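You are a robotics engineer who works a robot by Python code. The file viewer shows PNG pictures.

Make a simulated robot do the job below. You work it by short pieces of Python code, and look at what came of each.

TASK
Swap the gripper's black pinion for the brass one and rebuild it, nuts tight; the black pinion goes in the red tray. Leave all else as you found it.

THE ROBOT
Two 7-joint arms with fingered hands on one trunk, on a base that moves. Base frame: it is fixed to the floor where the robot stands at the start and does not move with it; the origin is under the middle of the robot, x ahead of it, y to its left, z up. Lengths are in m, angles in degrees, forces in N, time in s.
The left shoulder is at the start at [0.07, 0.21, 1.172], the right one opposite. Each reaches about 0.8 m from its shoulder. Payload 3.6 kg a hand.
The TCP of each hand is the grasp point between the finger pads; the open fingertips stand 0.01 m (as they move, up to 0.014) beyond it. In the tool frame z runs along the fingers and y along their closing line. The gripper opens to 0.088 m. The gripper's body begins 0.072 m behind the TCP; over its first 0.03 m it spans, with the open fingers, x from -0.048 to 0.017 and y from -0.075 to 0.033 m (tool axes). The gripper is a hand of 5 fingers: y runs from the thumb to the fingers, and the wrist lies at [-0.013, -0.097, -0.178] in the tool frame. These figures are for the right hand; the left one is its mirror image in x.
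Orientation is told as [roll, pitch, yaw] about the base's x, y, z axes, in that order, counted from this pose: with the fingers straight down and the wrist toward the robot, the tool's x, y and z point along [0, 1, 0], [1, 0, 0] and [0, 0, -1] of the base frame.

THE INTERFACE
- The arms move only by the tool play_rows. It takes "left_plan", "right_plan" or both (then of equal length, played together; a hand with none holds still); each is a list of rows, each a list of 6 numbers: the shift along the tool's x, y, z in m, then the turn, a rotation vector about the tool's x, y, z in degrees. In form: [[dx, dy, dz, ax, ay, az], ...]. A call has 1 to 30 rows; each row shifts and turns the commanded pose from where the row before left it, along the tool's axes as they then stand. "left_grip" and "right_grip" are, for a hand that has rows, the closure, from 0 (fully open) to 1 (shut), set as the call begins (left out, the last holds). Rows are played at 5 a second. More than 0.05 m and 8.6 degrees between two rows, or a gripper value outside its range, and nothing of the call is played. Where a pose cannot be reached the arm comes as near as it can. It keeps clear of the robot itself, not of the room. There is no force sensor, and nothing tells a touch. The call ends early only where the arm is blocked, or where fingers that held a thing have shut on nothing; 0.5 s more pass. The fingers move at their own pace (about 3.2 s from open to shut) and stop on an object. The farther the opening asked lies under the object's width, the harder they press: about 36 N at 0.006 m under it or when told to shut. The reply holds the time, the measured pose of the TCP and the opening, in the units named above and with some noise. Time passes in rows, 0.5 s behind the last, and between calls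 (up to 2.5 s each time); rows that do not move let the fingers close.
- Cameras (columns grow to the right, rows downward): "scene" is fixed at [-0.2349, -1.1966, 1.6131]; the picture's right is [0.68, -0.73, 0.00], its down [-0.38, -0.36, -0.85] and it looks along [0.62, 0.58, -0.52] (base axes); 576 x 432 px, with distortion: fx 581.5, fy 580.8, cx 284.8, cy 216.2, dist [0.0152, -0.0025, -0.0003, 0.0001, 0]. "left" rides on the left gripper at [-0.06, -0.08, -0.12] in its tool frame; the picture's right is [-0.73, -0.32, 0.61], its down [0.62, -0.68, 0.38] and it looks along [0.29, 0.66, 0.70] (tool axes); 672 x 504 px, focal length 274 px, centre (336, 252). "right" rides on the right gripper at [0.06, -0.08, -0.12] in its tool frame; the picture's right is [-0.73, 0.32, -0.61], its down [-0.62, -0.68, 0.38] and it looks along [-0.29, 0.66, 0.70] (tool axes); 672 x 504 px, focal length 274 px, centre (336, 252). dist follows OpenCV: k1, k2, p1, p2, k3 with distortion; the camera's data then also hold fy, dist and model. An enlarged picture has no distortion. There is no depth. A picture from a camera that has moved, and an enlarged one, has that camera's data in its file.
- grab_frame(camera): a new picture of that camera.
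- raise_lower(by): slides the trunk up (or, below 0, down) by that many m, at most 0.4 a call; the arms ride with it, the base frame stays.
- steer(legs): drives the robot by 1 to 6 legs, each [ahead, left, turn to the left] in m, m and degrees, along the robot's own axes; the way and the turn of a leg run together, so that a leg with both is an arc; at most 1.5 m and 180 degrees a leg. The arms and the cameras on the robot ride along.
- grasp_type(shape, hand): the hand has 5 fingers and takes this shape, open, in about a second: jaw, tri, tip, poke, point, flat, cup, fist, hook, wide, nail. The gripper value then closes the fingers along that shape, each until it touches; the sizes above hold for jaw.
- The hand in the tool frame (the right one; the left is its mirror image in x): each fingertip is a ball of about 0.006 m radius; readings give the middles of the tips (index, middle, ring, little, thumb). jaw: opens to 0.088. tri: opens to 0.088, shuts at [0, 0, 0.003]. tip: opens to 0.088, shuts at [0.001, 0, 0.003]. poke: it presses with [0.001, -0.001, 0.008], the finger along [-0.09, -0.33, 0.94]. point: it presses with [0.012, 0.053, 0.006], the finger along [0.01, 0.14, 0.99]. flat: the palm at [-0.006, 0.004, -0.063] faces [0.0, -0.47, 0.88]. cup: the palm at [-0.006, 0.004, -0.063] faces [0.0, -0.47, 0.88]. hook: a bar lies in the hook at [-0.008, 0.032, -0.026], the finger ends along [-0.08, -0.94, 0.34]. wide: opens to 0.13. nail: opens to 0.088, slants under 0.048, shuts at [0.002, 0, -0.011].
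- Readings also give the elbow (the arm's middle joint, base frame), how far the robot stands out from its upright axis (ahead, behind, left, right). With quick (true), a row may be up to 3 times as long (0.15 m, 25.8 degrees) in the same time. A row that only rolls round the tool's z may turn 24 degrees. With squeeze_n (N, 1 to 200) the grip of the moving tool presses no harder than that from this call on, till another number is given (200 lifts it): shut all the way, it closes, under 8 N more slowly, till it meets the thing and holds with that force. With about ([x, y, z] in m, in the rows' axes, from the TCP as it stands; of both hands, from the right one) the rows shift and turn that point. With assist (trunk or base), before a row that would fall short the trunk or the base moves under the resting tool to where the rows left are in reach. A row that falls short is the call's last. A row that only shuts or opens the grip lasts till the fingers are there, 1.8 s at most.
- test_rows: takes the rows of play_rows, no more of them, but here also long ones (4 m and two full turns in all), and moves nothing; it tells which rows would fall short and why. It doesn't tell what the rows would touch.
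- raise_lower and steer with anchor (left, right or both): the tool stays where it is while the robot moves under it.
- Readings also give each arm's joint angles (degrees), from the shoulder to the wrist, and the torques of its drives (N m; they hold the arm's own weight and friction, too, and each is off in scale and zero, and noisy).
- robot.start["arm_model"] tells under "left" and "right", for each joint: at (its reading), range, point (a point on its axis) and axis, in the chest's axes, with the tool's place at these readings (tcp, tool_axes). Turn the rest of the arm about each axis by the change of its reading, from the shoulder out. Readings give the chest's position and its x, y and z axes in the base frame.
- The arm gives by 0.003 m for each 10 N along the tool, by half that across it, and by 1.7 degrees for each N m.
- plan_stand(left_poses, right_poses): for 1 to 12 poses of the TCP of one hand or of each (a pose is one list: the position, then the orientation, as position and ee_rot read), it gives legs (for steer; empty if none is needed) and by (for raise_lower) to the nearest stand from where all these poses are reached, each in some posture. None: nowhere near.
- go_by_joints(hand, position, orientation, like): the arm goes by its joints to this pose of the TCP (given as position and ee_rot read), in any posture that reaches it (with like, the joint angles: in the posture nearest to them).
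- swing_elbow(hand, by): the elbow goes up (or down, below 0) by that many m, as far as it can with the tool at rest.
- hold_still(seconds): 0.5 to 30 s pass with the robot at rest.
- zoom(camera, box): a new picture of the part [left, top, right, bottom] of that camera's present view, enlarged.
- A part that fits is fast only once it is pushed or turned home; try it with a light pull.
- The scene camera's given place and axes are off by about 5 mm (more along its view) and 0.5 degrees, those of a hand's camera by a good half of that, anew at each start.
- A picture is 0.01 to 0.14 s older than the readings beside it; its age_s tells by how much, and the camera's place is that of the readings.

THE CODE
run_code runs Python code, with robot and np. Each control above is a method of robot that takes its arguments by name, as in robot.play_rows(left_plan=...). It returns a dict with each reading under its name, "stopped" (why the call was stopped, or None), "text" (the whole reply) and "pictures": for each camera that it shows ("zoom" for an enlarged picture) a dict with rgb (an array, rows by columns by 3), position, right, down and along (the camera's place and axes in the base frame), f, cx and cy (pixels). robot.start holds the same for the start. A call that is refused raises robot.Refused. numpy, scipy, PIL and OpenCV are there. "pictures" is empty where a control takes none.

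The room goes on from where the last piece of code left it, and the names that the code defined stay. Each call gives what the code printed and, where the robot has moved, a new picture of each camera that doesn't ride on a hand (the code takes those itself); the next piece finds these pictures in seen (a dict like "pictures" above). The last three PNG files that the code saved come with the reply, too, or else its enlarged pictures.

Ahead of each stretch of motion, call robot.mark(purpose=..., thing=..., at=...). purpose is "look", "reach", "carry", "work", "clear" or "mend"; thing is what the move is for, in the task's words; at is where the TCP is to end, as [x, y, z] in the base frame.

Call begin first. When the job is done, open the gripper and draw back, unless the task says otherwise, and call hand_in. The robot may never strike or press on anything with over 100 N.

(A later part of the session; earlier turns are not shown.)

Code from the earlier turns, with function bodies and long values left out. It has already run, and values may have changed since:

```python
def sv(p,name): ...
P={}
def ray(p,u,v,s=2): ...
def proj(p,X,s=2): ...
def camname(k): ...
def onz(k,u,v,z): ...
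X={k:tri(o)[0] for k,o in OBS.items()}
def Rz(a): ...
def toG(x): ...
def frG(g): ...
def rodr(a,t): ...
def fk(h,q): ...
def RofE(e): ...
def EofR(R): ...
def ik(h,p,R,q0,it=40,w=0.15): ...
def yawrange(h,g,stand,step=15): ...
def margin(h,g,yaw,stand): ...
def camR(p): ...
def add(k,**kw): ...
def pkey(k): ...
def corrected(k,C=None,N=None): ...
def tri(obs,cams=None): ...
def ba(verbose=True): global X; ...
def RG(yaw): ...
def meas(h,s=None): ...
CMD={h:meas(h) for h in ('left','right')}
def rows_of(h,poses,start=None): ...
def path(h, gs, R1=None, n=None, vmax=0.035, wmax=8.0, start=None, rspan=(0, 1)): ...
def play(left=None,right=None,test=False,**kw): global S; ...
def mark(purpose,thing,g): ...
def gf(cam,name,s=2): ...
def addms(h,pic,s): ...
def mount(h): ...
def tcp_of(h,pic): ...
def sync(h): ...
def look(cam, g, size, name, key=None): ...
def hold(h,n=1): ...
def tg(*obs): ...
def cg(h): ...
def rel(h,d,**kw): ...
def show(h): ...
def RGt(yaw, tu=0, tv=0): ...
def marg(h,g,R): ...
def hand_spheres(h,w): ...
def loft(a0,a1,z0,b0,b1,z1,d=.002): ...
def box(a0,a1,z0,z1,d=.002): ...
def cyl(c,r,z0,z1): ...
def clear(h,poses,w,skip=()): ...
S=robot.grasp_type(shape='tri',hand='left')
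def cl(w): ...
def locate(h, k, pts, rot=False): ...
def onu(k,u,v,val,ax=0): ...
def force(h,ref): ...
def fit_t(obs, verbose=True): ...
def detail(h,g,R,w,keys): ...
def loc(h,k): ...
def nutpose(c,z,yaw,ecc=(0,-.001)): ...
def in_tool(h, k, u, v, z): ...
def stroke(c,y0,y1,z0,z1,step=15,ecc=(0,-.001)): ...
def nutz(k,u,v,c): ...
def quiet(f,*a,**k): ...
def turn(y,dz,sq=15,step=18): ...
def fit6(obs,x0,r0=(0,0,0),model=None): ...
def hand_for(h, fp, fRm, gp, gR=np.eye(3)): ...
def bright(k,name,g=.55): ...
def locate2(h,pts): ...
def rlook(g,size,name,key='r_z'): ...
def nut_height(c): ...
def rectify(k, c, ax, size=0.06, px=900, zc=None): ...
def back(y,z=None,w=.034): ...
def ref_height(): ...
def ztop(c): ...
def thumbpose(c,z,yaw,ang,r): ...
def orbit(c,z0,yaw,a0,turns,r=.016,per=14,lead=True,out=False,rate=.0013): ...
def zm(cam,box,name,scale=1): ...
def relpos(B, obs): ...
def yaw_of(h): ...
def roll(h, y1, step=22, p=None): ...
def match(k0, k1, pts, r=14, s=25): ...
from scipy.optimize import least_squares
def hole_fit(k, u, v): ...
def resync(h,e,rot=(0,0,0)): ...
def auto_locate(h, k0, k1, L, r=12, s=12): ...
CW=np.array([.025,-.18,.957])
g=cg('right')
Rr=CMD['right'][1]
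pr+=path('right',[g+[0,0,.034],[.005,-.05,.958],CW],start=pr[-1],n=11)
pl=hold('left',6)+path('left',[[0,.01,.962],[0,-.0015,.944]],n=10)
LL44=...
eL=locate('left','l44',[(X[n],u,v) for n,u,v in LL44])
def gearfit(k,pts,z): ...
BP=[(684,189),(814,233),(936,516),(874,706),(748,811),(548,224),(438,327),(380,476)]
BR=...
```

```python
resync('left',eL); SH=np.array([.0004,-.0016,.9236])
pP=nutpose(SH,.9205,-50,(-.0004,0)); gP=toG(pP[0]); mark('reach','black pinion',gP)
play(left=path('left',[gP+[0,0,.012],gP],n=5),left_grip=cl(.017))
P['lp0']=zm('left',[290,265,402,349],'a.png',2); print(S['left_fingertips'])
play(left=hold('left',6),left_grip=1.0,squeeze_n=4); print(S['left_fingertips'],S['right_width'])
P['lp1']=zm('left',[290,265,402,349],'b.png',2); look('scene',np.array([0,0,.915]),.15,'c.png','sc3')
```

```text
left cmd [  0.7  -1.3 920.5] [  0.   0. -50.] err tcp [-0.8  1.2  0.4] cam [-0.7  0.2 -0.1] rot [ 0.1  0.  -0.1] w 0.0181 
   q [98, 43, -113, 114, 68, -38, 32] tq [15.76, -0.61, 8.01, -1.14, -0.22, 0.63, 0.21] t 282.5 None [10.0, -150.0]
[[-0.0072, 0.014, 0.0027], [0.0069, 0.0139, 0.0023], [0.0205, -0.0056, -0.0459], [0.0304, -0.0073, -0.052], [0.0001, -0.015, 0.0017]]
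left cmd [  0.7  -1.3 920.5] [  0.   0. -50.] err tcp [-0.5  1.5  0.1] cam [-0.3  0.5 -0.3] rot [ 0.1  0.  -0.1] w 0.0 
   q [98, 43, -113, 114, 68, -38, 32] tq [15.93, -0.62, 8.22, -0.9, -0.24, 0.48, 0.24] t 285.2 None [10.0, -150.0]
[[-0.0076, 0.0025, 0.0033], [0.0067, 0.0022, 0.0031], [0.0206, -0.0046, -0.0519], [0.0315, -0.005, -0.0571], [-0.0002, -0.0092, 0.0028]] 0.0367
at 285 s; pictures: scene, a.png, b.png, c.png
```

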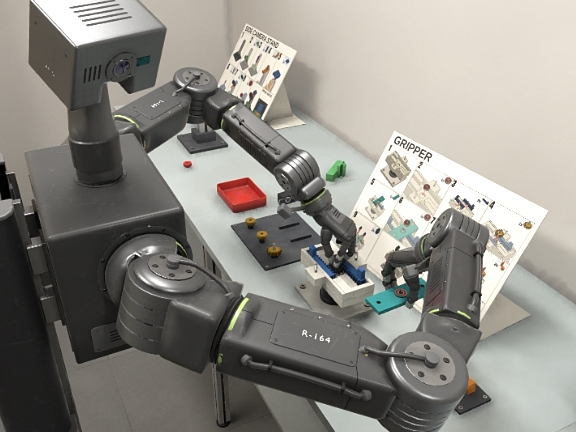

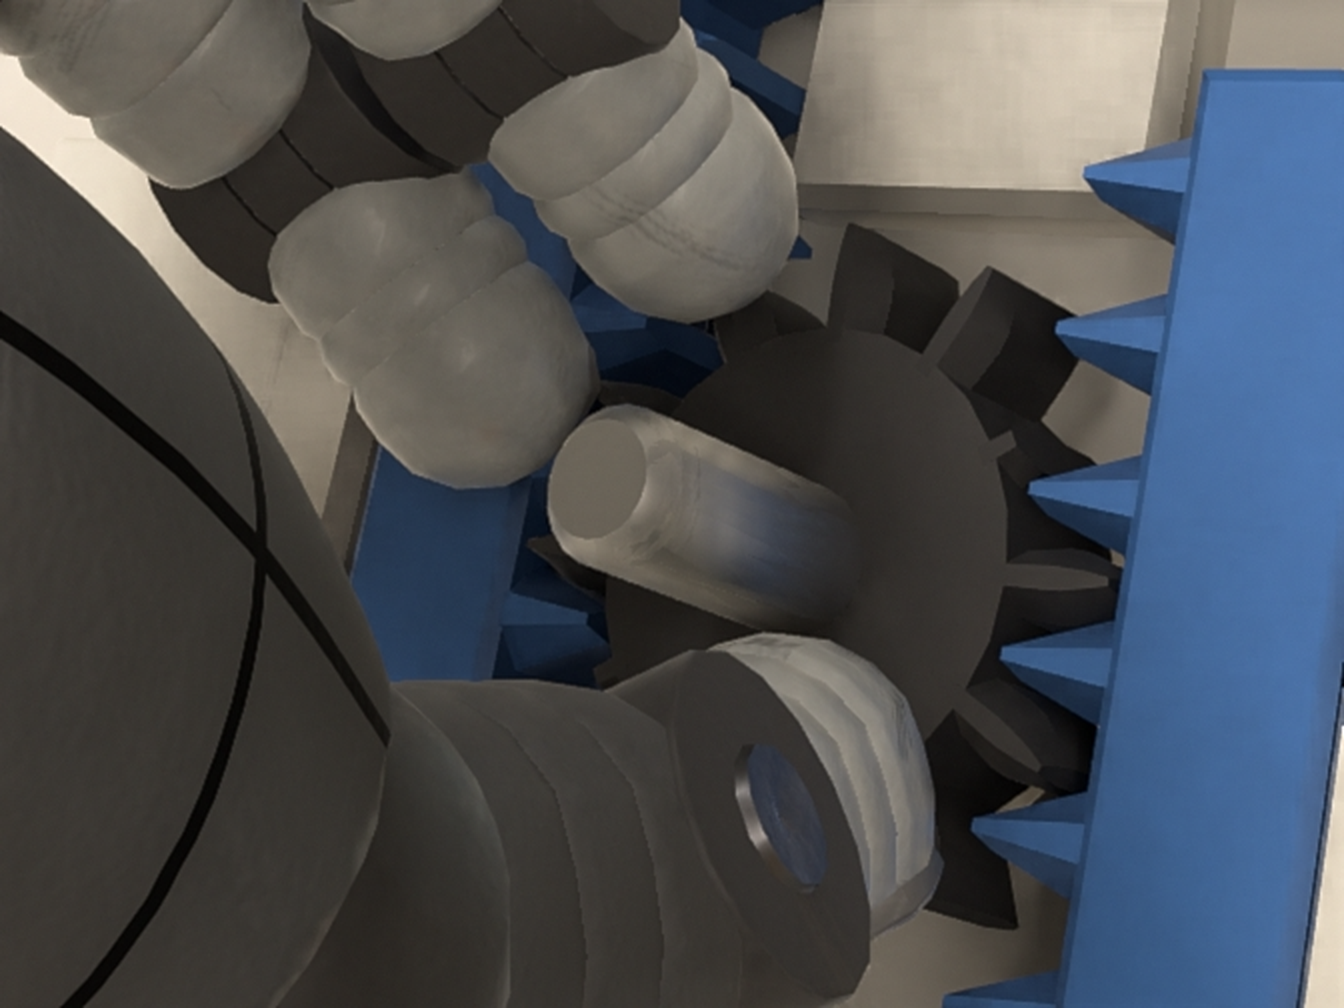

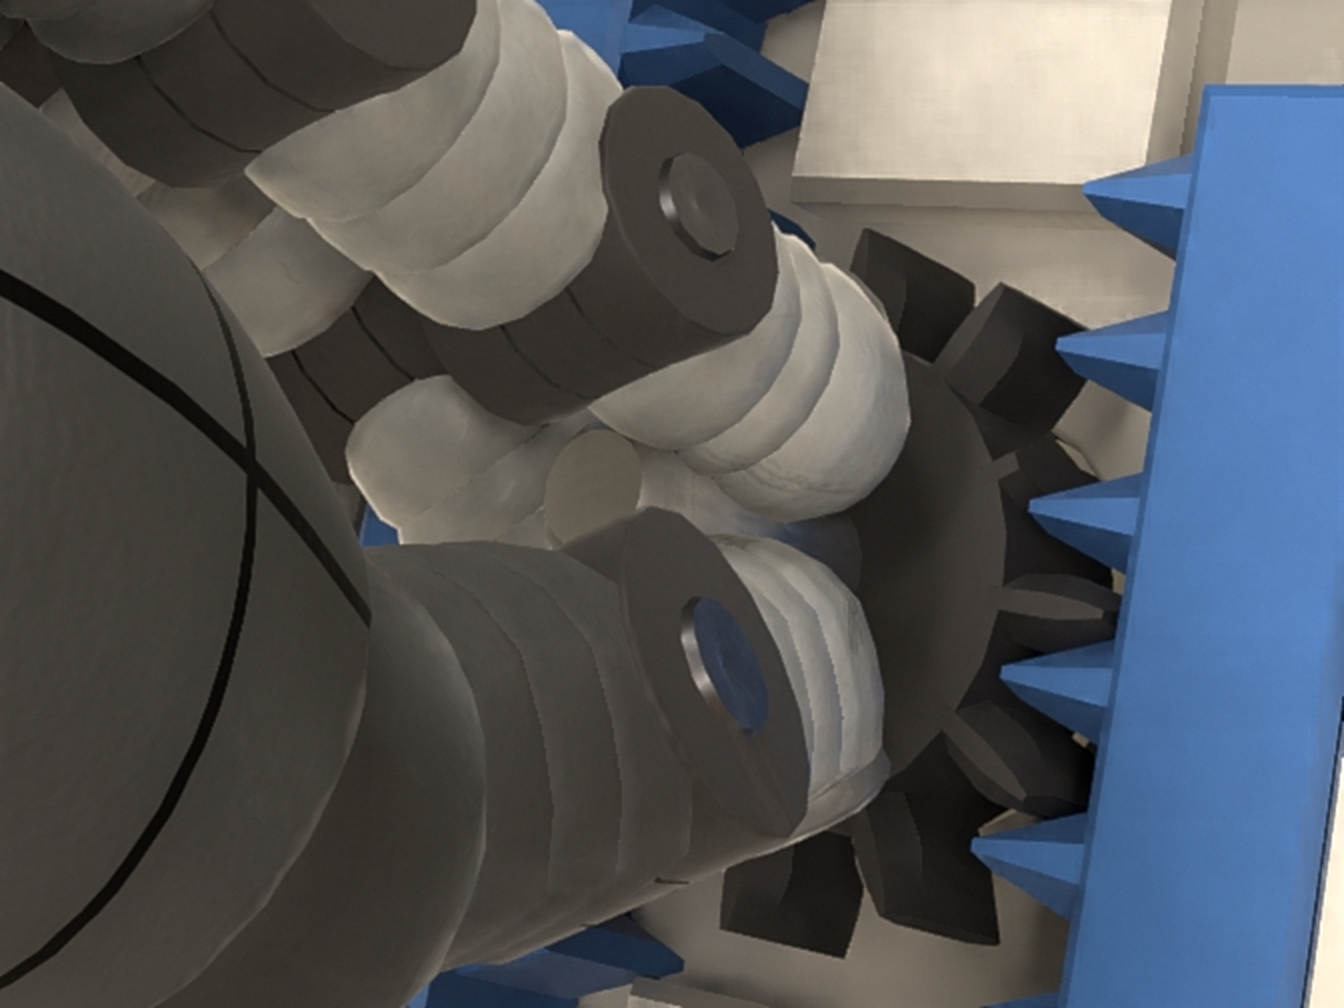

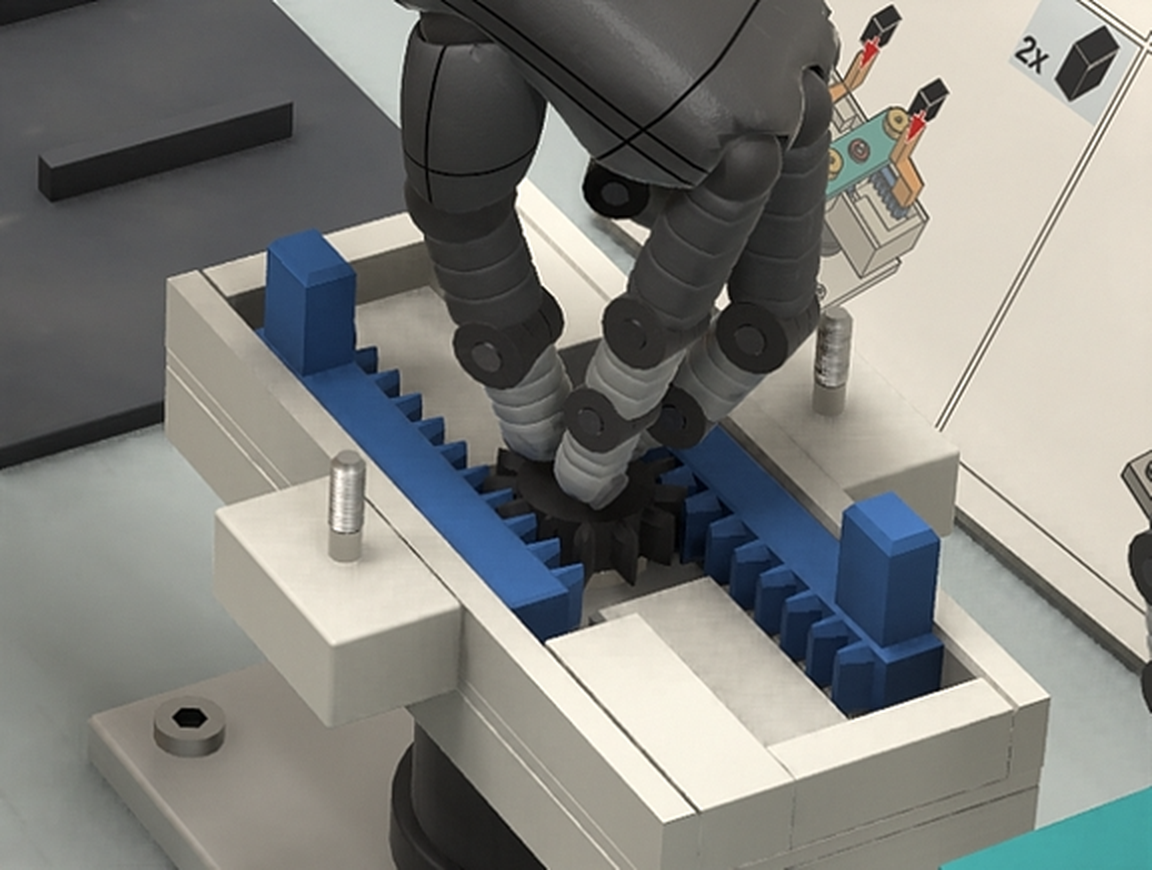

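```python
TRAY=np.array([-.007,.49,.849])
mark('carry','black pinion',TRAY+[0,0,.012])
g=cg('left'); PIN_CMD=g.copy()
play(left=[(frG(g+np.array([0,0,d])),CMD['left'][1]) for d in (.001,.003,.0055,.008)]); print(S['left_fingertips'])
P['lp2']=zm('left',[290,265,402,349],'b.png',2); look('scene',np.array([0,0,.915]),.15,'c.png','sc4'); look('right',np.array([0,-.0015,.915]),.09,'a.png')
```

```text
left cmd [  0.7  -1.3 928.5] [  0.   0. -50.] err tcp [-0.8  1.2 -0.4] cam [-0.1  0.5 -0.5] rot [ 0.1  0.  -0.2] w 0.0 
   q [99, 43, -113, 114, 69, -38, 32] tq [17.62, -0.16, 8.51, -1.28, -0.27, 0.61, 0.22] t 286.7 None [110.0, -150.0]
[[-0.0076, 0.0025, 0.0033], [0.0074, 0.0018, 0.0033], [0.0206, -0.0046, -0.0519], [0.0315, -0.005, -0.0571], [-0.0004, -0.0079, 0.0032]]
at 287 s; pictures: scene, b.png, c.png, a.png
```

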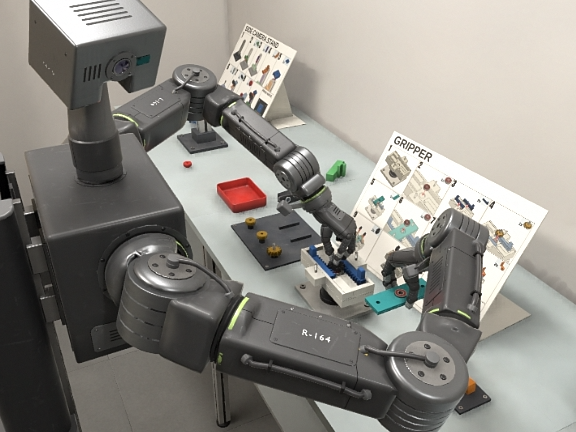

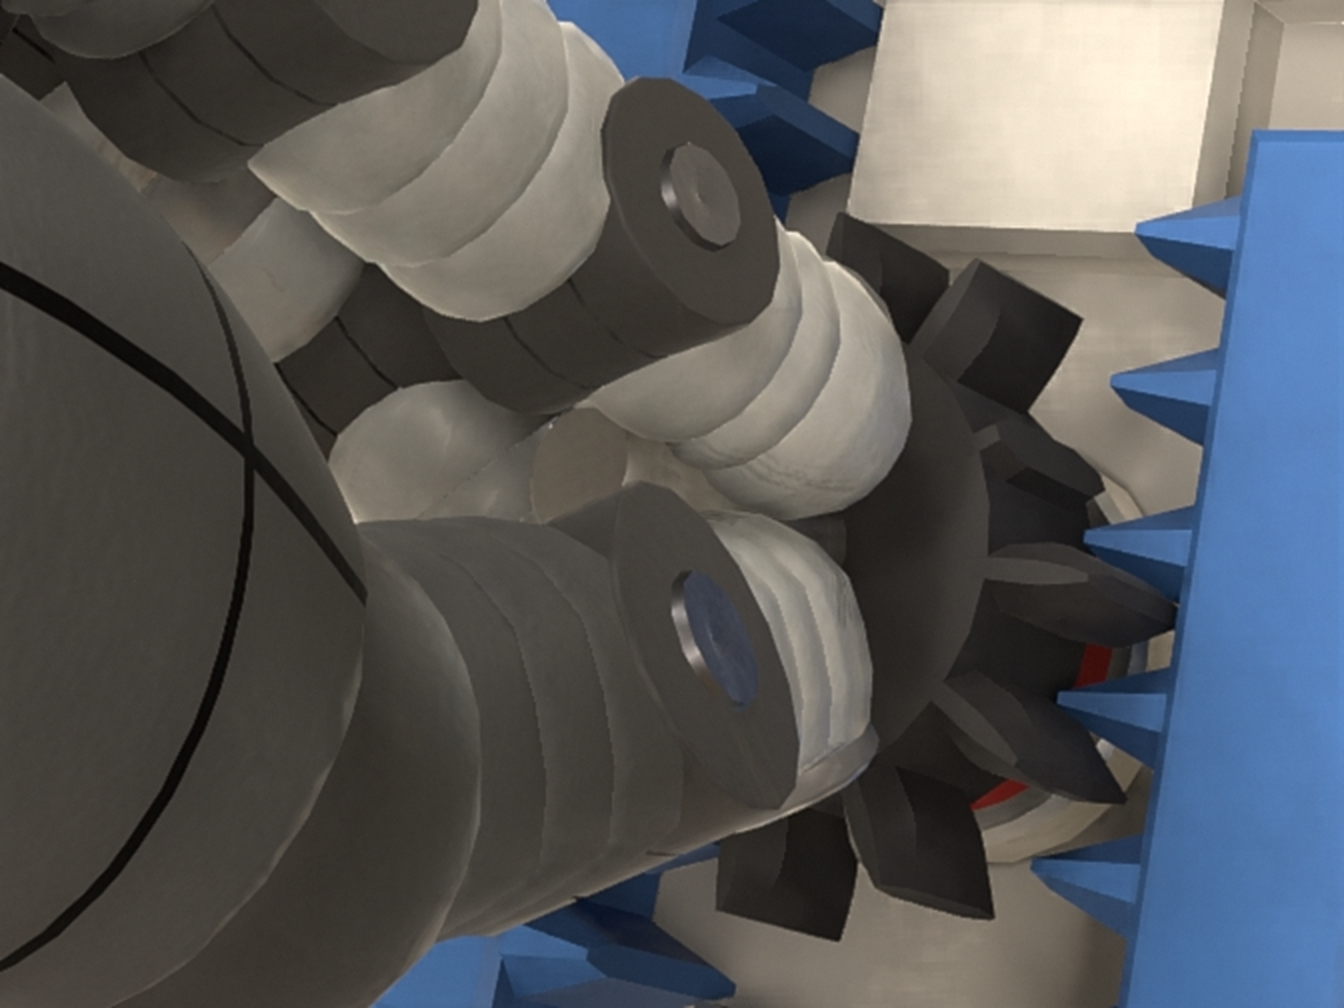

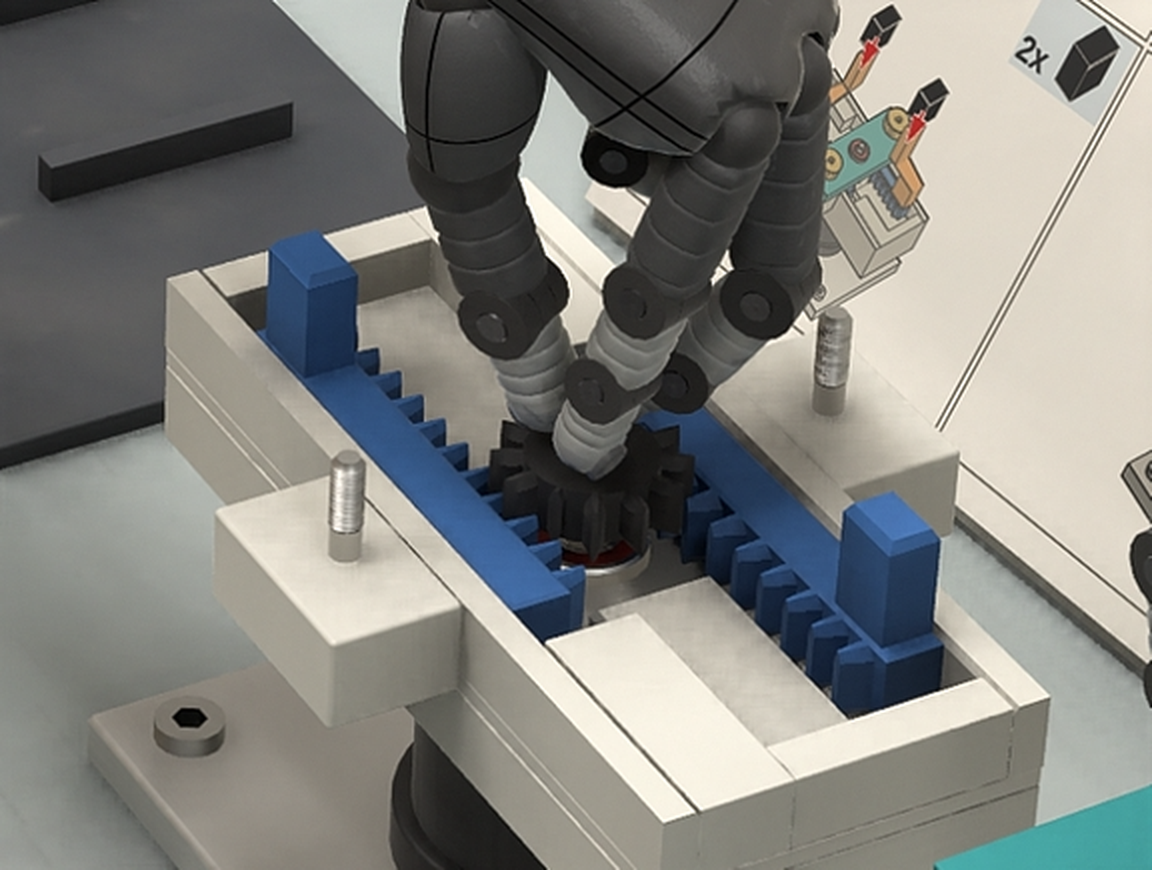

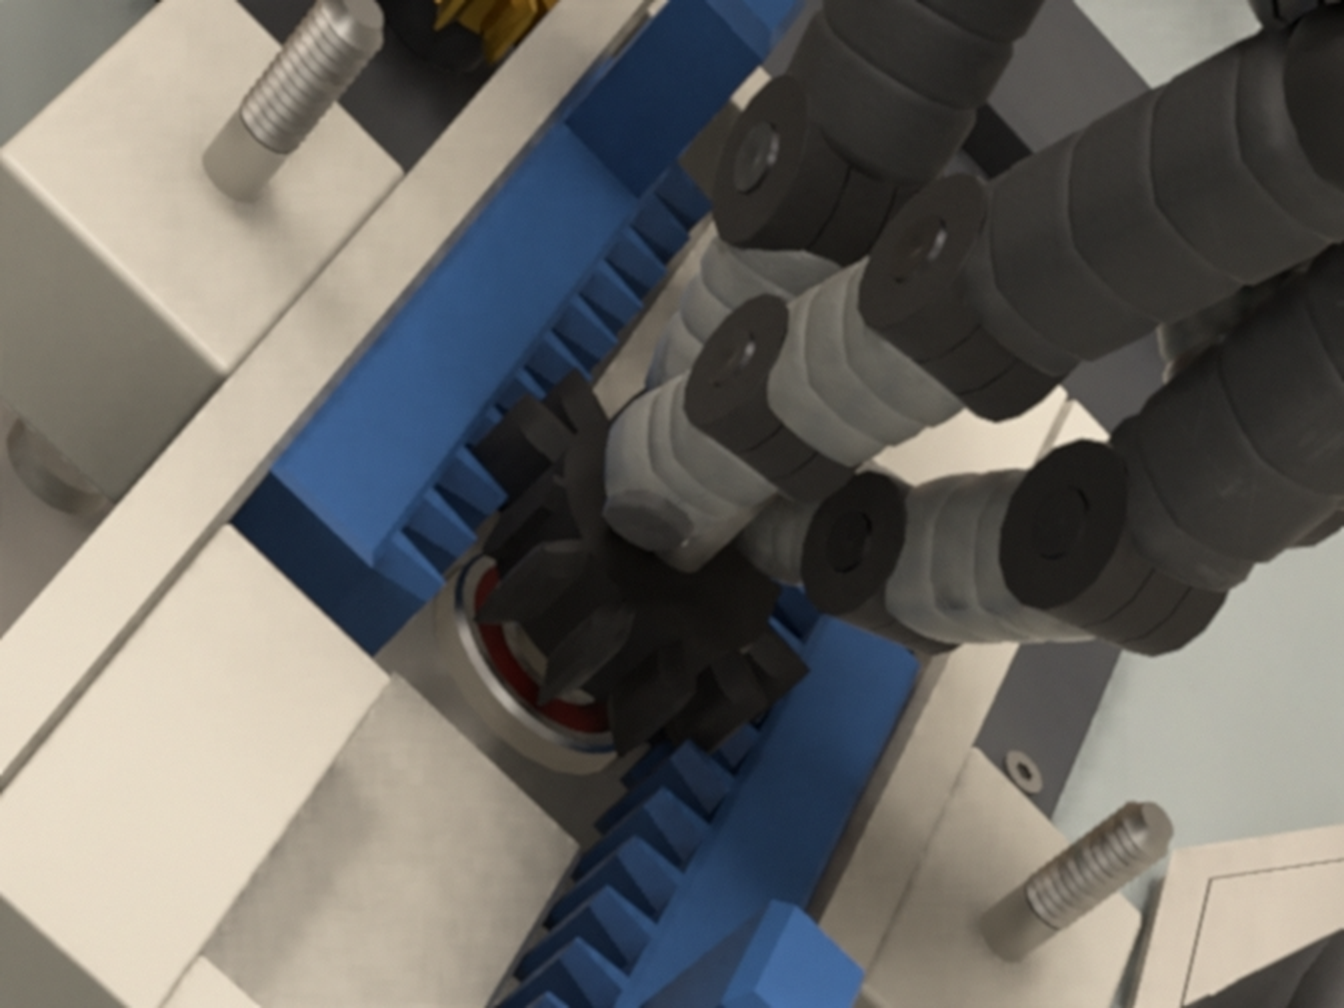

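```python
P['lp3']=zm('left',[290,265,402,349],'b.png',2)
print(match('lp2','lp3',[(578,465),(978,258),(715,635)],r=50,s=30))
for k,pts in (('lp0',[(690,215,.003),(478,375,.003),(596,478,-.003)]),('lp1',[(805,410,.0033),(593,492,-.003)]),('lp2',[(806,408,.0033),(579,470,-.003)])):
    print(k,[np.round(in_tool('left',k,u,v,z)*1000,1).tolist() for u,v,z in pts])
print(robot.grab_frame(camera='left').keys())
```

```text
[(578.0, 465.0, 0.99), (978.0, 258.0, 1.0), (715.0, 635.0, 1.0)]
lp0 [[-8.3, 12.7, 3.0], [6.0, 13.2, 3.0], [-1.1, -0.0, -3.0]]
lp1 [[-9.3, 0.0, 3.3], [-0.6, -0.5, -3.0]]
lp2 [[-9.4, 0.1, 3.3], [-0.4, 0.9, -3.0]]
dict_keys(['stopped', 'text', 'taken', 'pictures'])
at 287 s; pictures: b.png
```

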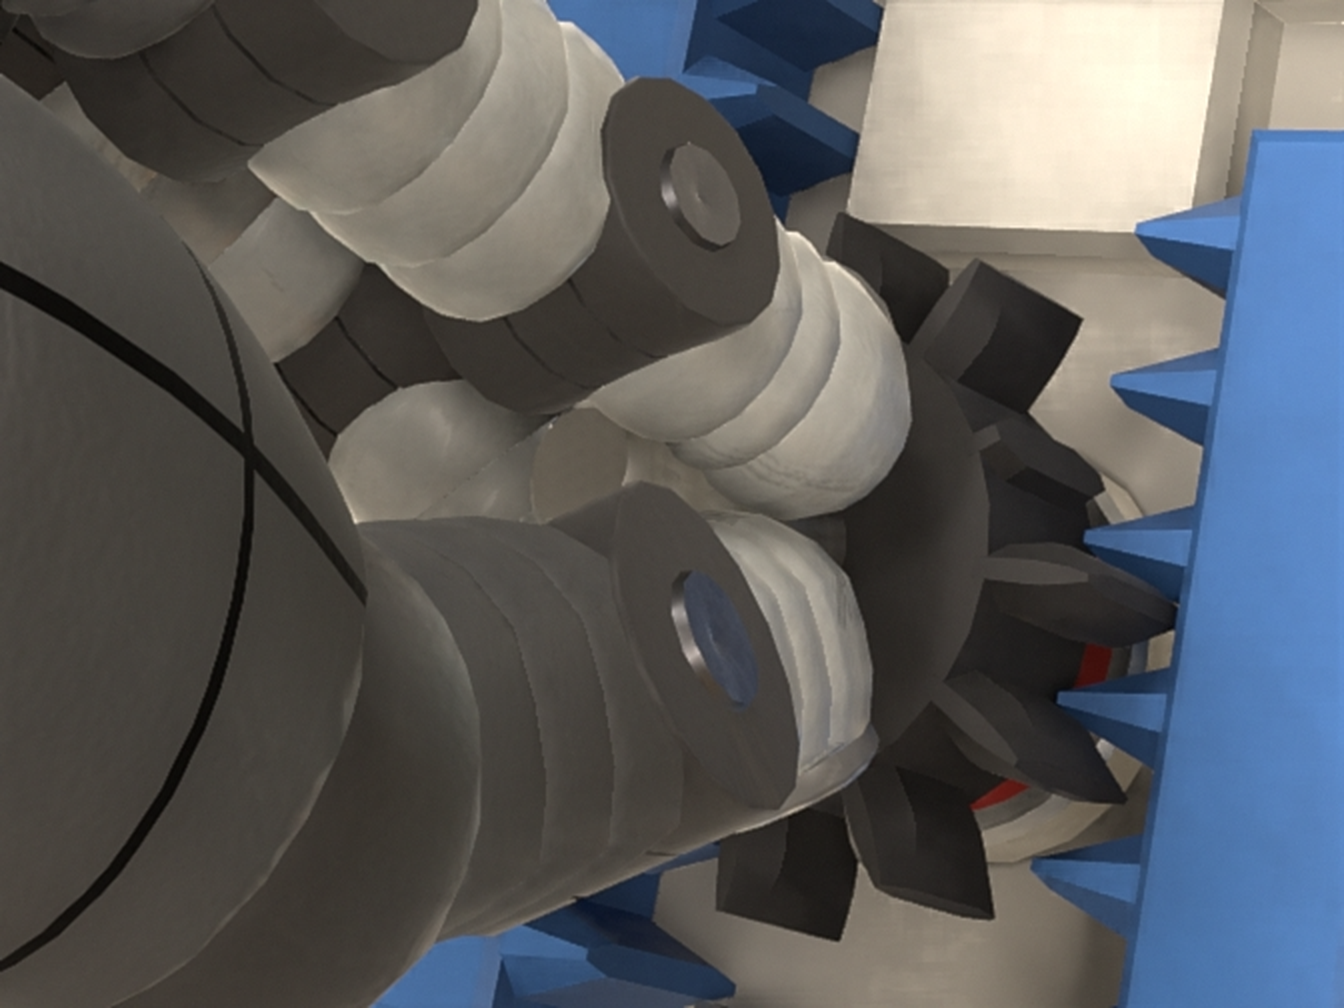

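```python
g=cg('left')
play(left=[(frG(g+np.array([0,0,d])),CMD['left'][1]) for d in (.002,.005,.010,.017,.024,.028)]); print(S['left_fingertips'])
P['lp4']=zm('left',[290,265,402,349],'b.png',2); look('scene',np.array([0,0,.915]),.15,'c.png','sc5'); look('right',np.array([0,-.0015,.922]),.09,'a.png','r47')
```

```text
left cmd [  0.7  -1.3 956.5] [  0.   0. -50.] err tcp [-0.4  1.6 -1.1] cam [-0.7  1.4 -1.3] rot [ 0.1 -0.  -0.1] w 0.0 
   q [102, 44, -112, 115, 74, -40, 30] tq [16.96, -1.15, 8.94, -0.9, -0.19, 0.44, 0.29] t 288.2 None [100.0, -150.0]
[[-0.0076, 0.0025, 0.0033], [0.0074, 0.0018, 0.0033], [0.0206, -0.0046, -0.0519], [0.0315, -0.005, -0.0571], [-0.0004, -0.0079, 0.0032]]
at 288 s; pictures: scene, b.png, c.png, a.png
```

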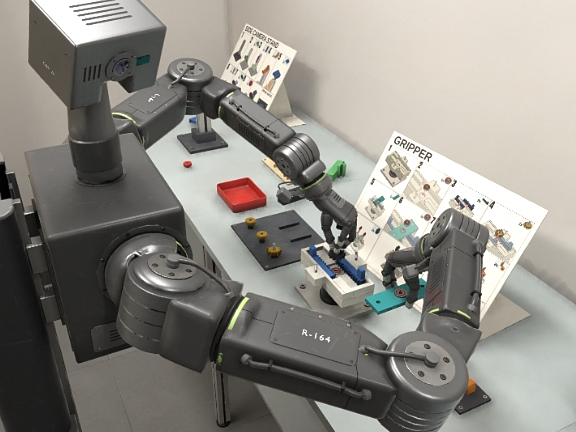

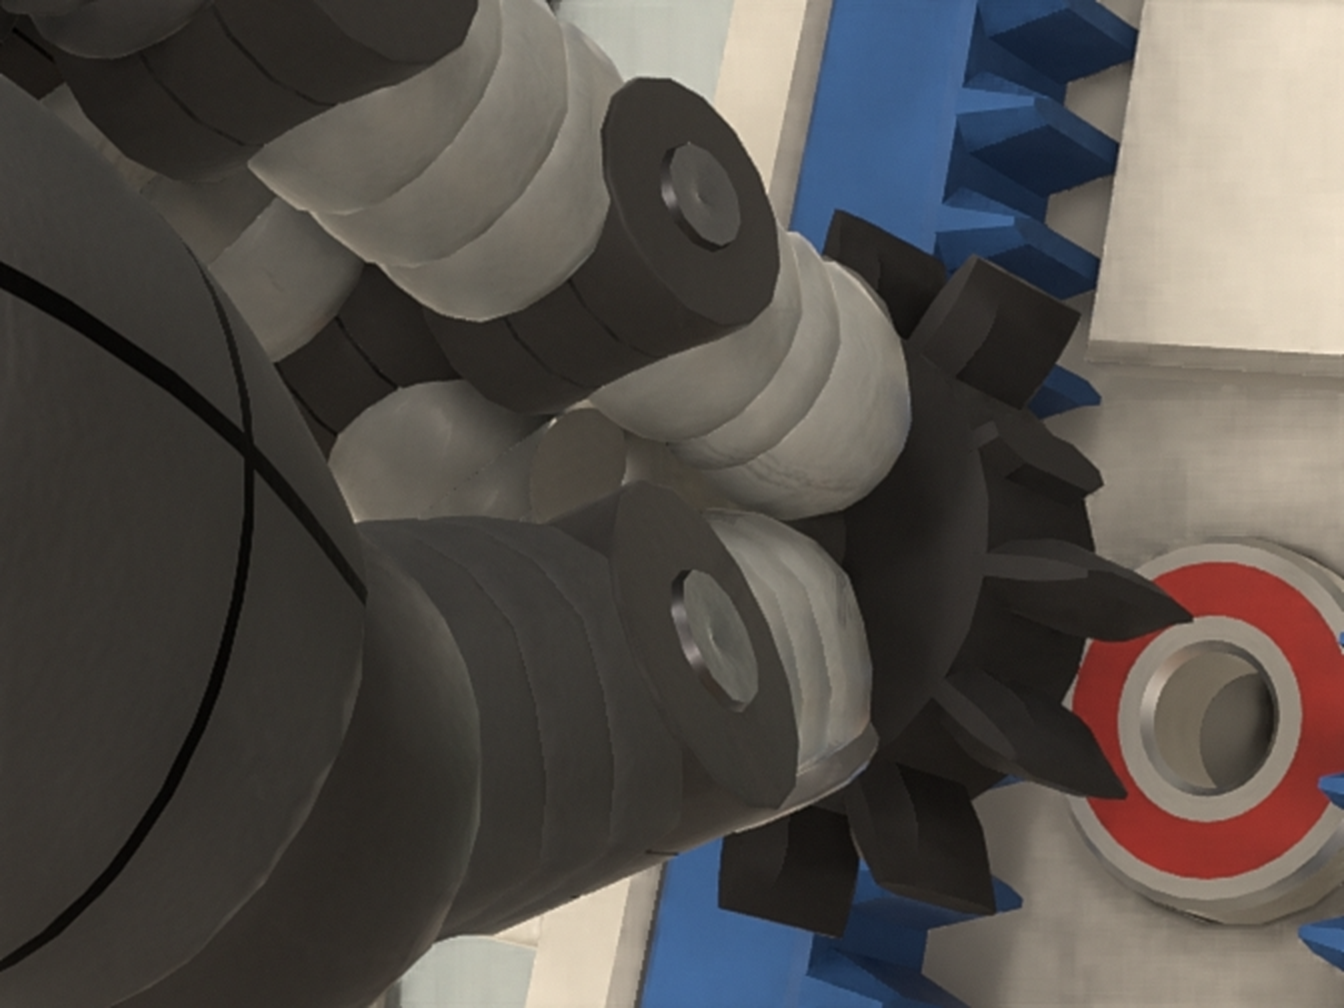

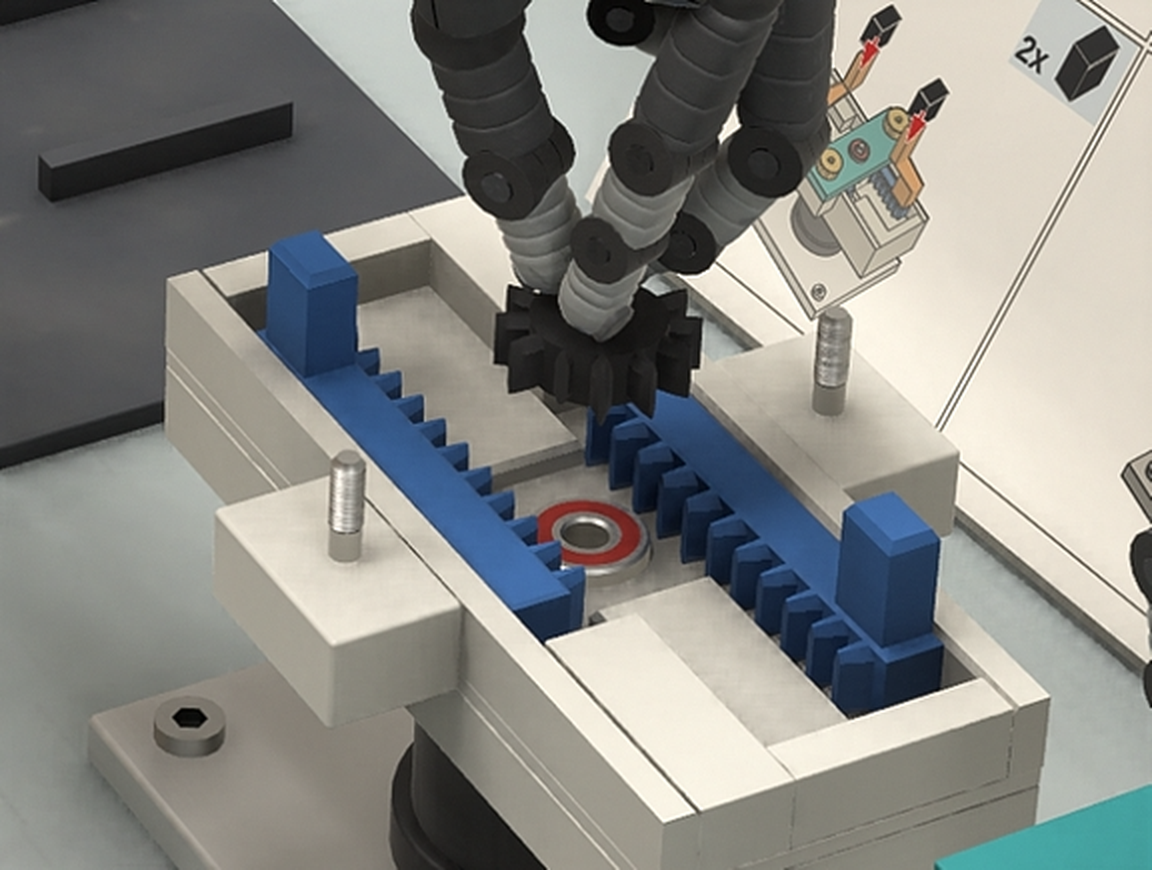

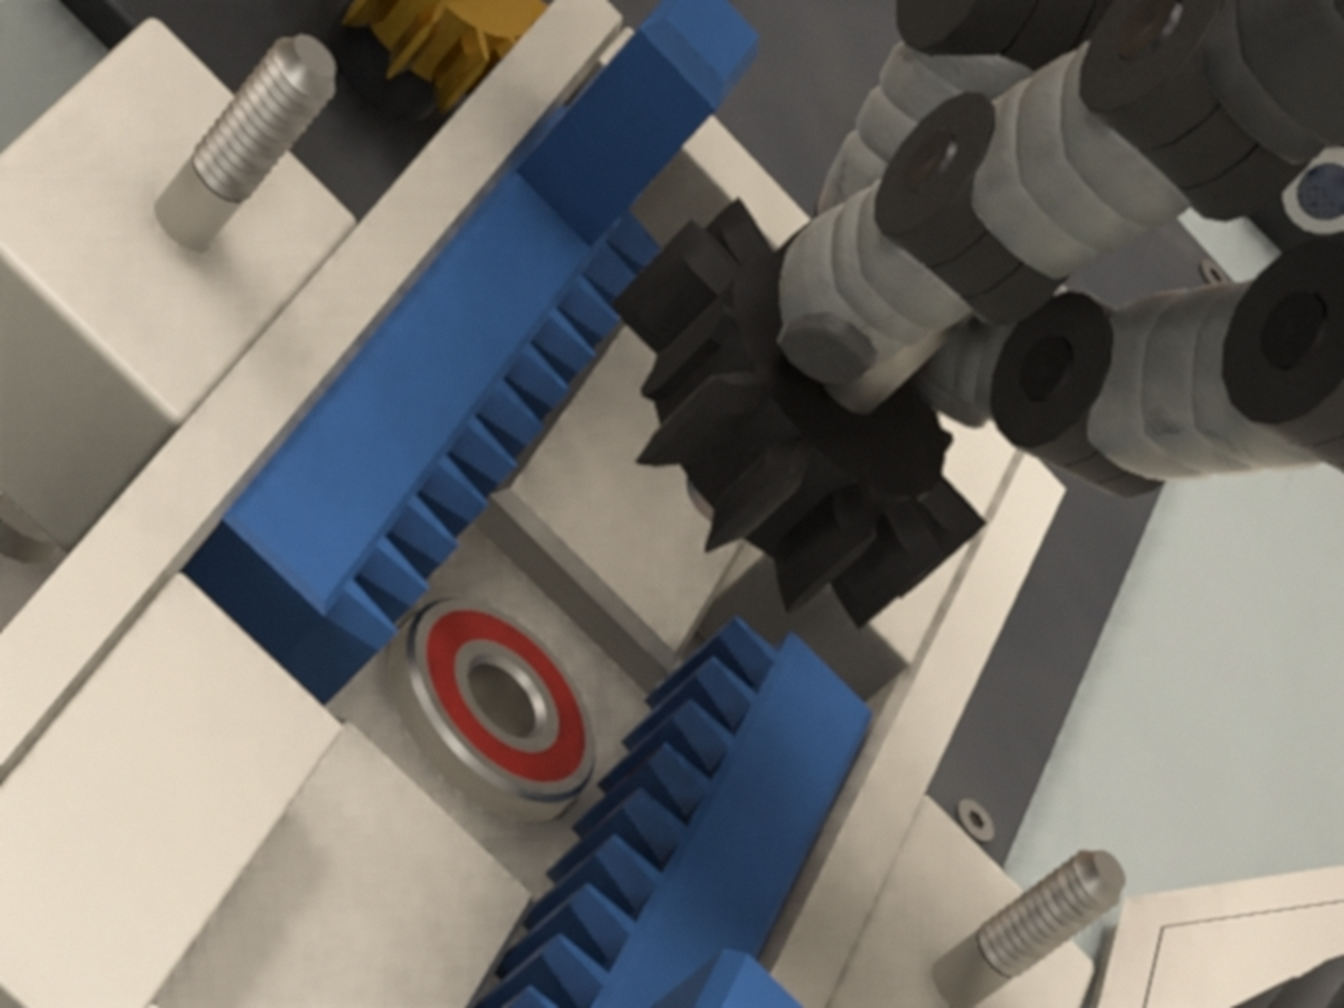

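```python
P['l46']=gf('left','/tmp/x.png'); e=auto_locate('left','l44','l46',[l for l in LL44 if l[0]!='shaft'])
look('left',np.array([0,-.0015,.9]),.08,'/tmp/x.png','l47')
r=relpos(toG(X['studF']),[('r47',(506,696),(1104,868)),('sc5',(586,532),(834,313))]); print(np.round((toG(X['studF'])+r)*1000,1))
print(np.round(onu('lp4',1209,718,.895,2)*1000,1))
RT=RGt(5,-28,0); gT=np.array([-.017,.489,.888])
pl=path('left',[[.004,.02,.975],[.005,.25,.975],[-.017,.48,.95],gT],RT,vmax=.035,rspan=(.1,.9)); print(len(pl))
r=play(left=pl,test=True)
if 'every row' in r['text']:
    play(left=pl)
    P['l48']=gf('left','a.png'); look('scene',TRAY,.22,'c.png','st0')
```

```text
[('h_nr', 897.5, 411.5), ('h_fr', 721.0, 435.0), ('b_nl', 959.0, 861.5), ('b_nr', 972.0, 557.5), ('studN', 888.0, 650.0), ('fp_nl', 820.5, 343.0), ('fp_fl', 744.5, 362.0)]
seen err [-0.4  1.3 -0.7] res [0.82 1.02 0.1  0.13 0.43 0.48 0.28]
rel [-47.39   0.32 -31.36] res [0.14 0.14]
[  0.8  -1.4 897.3]
[  1.4  -1.7 895. ]
17
17 every row is in reach
left fingertips at the last pose, as now bent (base frame): [[0.701, -0.159, 0.886], [0.706, -0.144, 0.886], [0.679, -0.121, 0.93], [0.68, -0.11, 0.934], [0.695, -0.149, 0.881]]
left cmd [-17. 489. 888.] [ -2.7 -27.9   5.7] err tcp [ 0.2 -1.1 -0.2] cam [-0.3 -1.8  0.5] rot [-0.1  0.1 -0.2] w 0.0 
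   q [118, 102, -143, 94, 51, 0, 34] tq [4.02, -5.9, 8.38, -0.28, -0.17, 0.69, 0.28] t 293.2 None [0.0, 0.0]
at 293 s; pictures: scene, x.png, a.png, c.png
```

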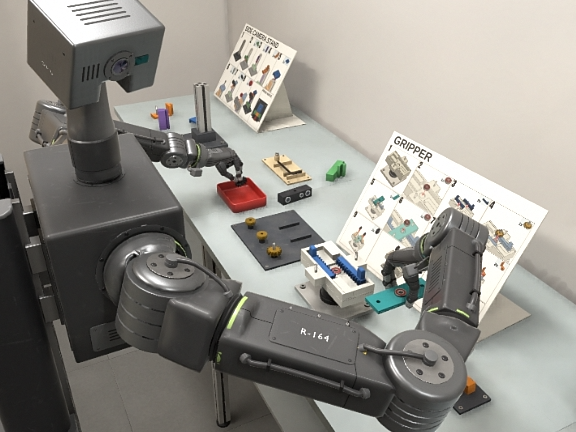

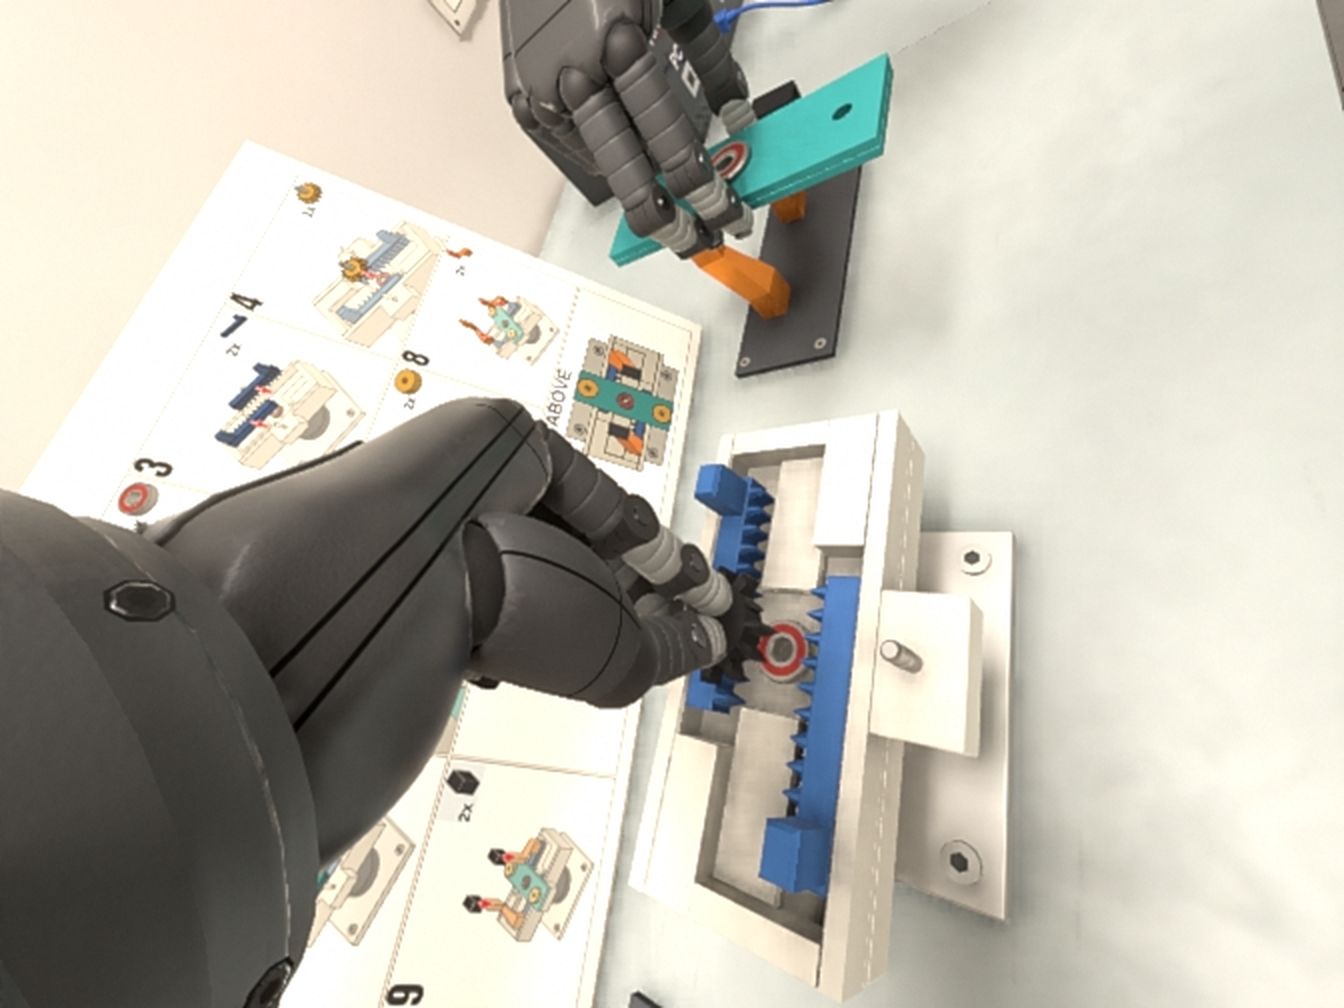

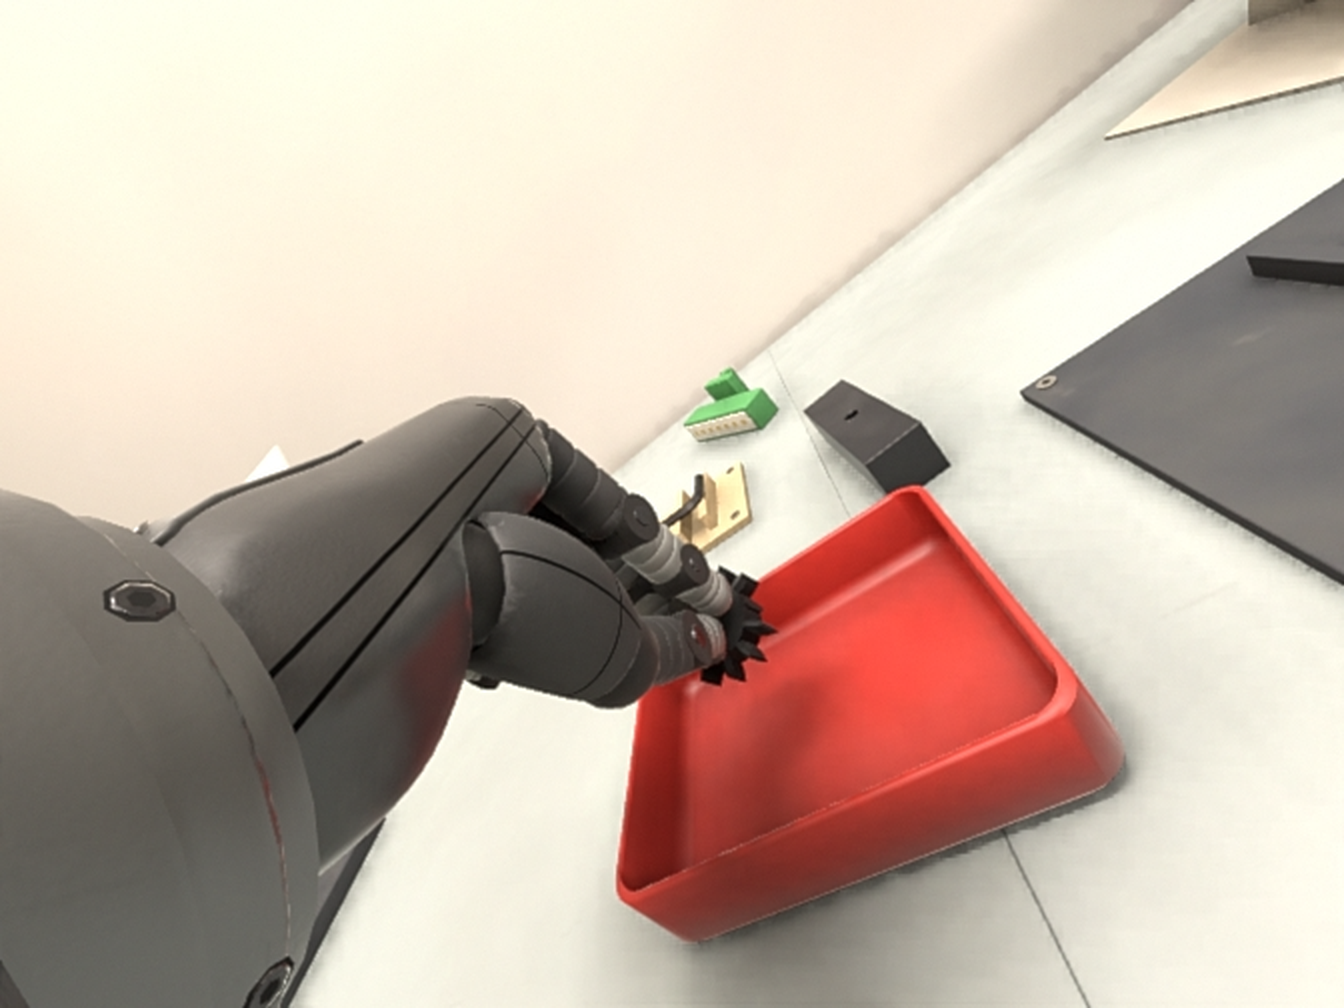

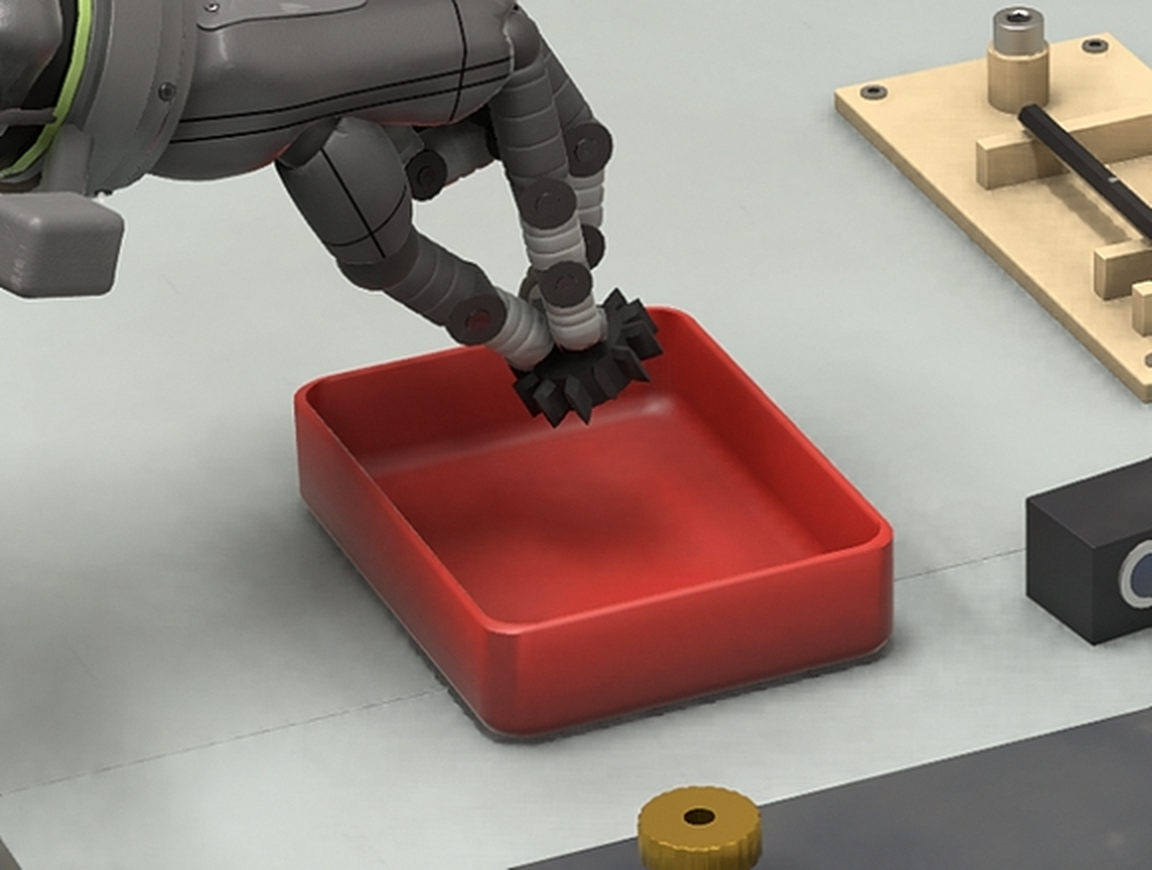

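```python
for a,b in (((1066,700),(500,627)),((624,895),(303,393)),((912,491),(884,533)),((1122,772),(505,738))): tg(('l48',*a),('st0',*b))
gT=np.array([-.004,.491,.8545])
play(left=path('left',[gT+[-.002,0,.015],gT],n=5))
P['lp5']=zm('left',[290,265,402,349],'b.png',2); look('scene',TRAY,.22,'c.png','st1')
```

```text
[-57.  419.7 849.2] [0.4 0.4]
[-56.2 542.  847.8] [0.21 0.21]
[ 35.1 419.5 849.6] [0.9 0.9]
[-57.  419.3 821.3] [0.19 0.19]
left cmd [ -4.  491.  854.5] [ -2.7 -27.9   5.7] err tcp [0.2 1.2 0.2] cam [ 0.7  0.7 -0.5] rot [-0.1  0.2 -0.3] w 0.0 
   q [108, 90, -148, 87, 88, 15, 6] tq [5.77, -4.06, 8.06, -1.81, -0.06, 0.96, 0.26] t 294.6 None [0.0, 0.0]
at 295 s; pictures: scene, b.png, c.png
```

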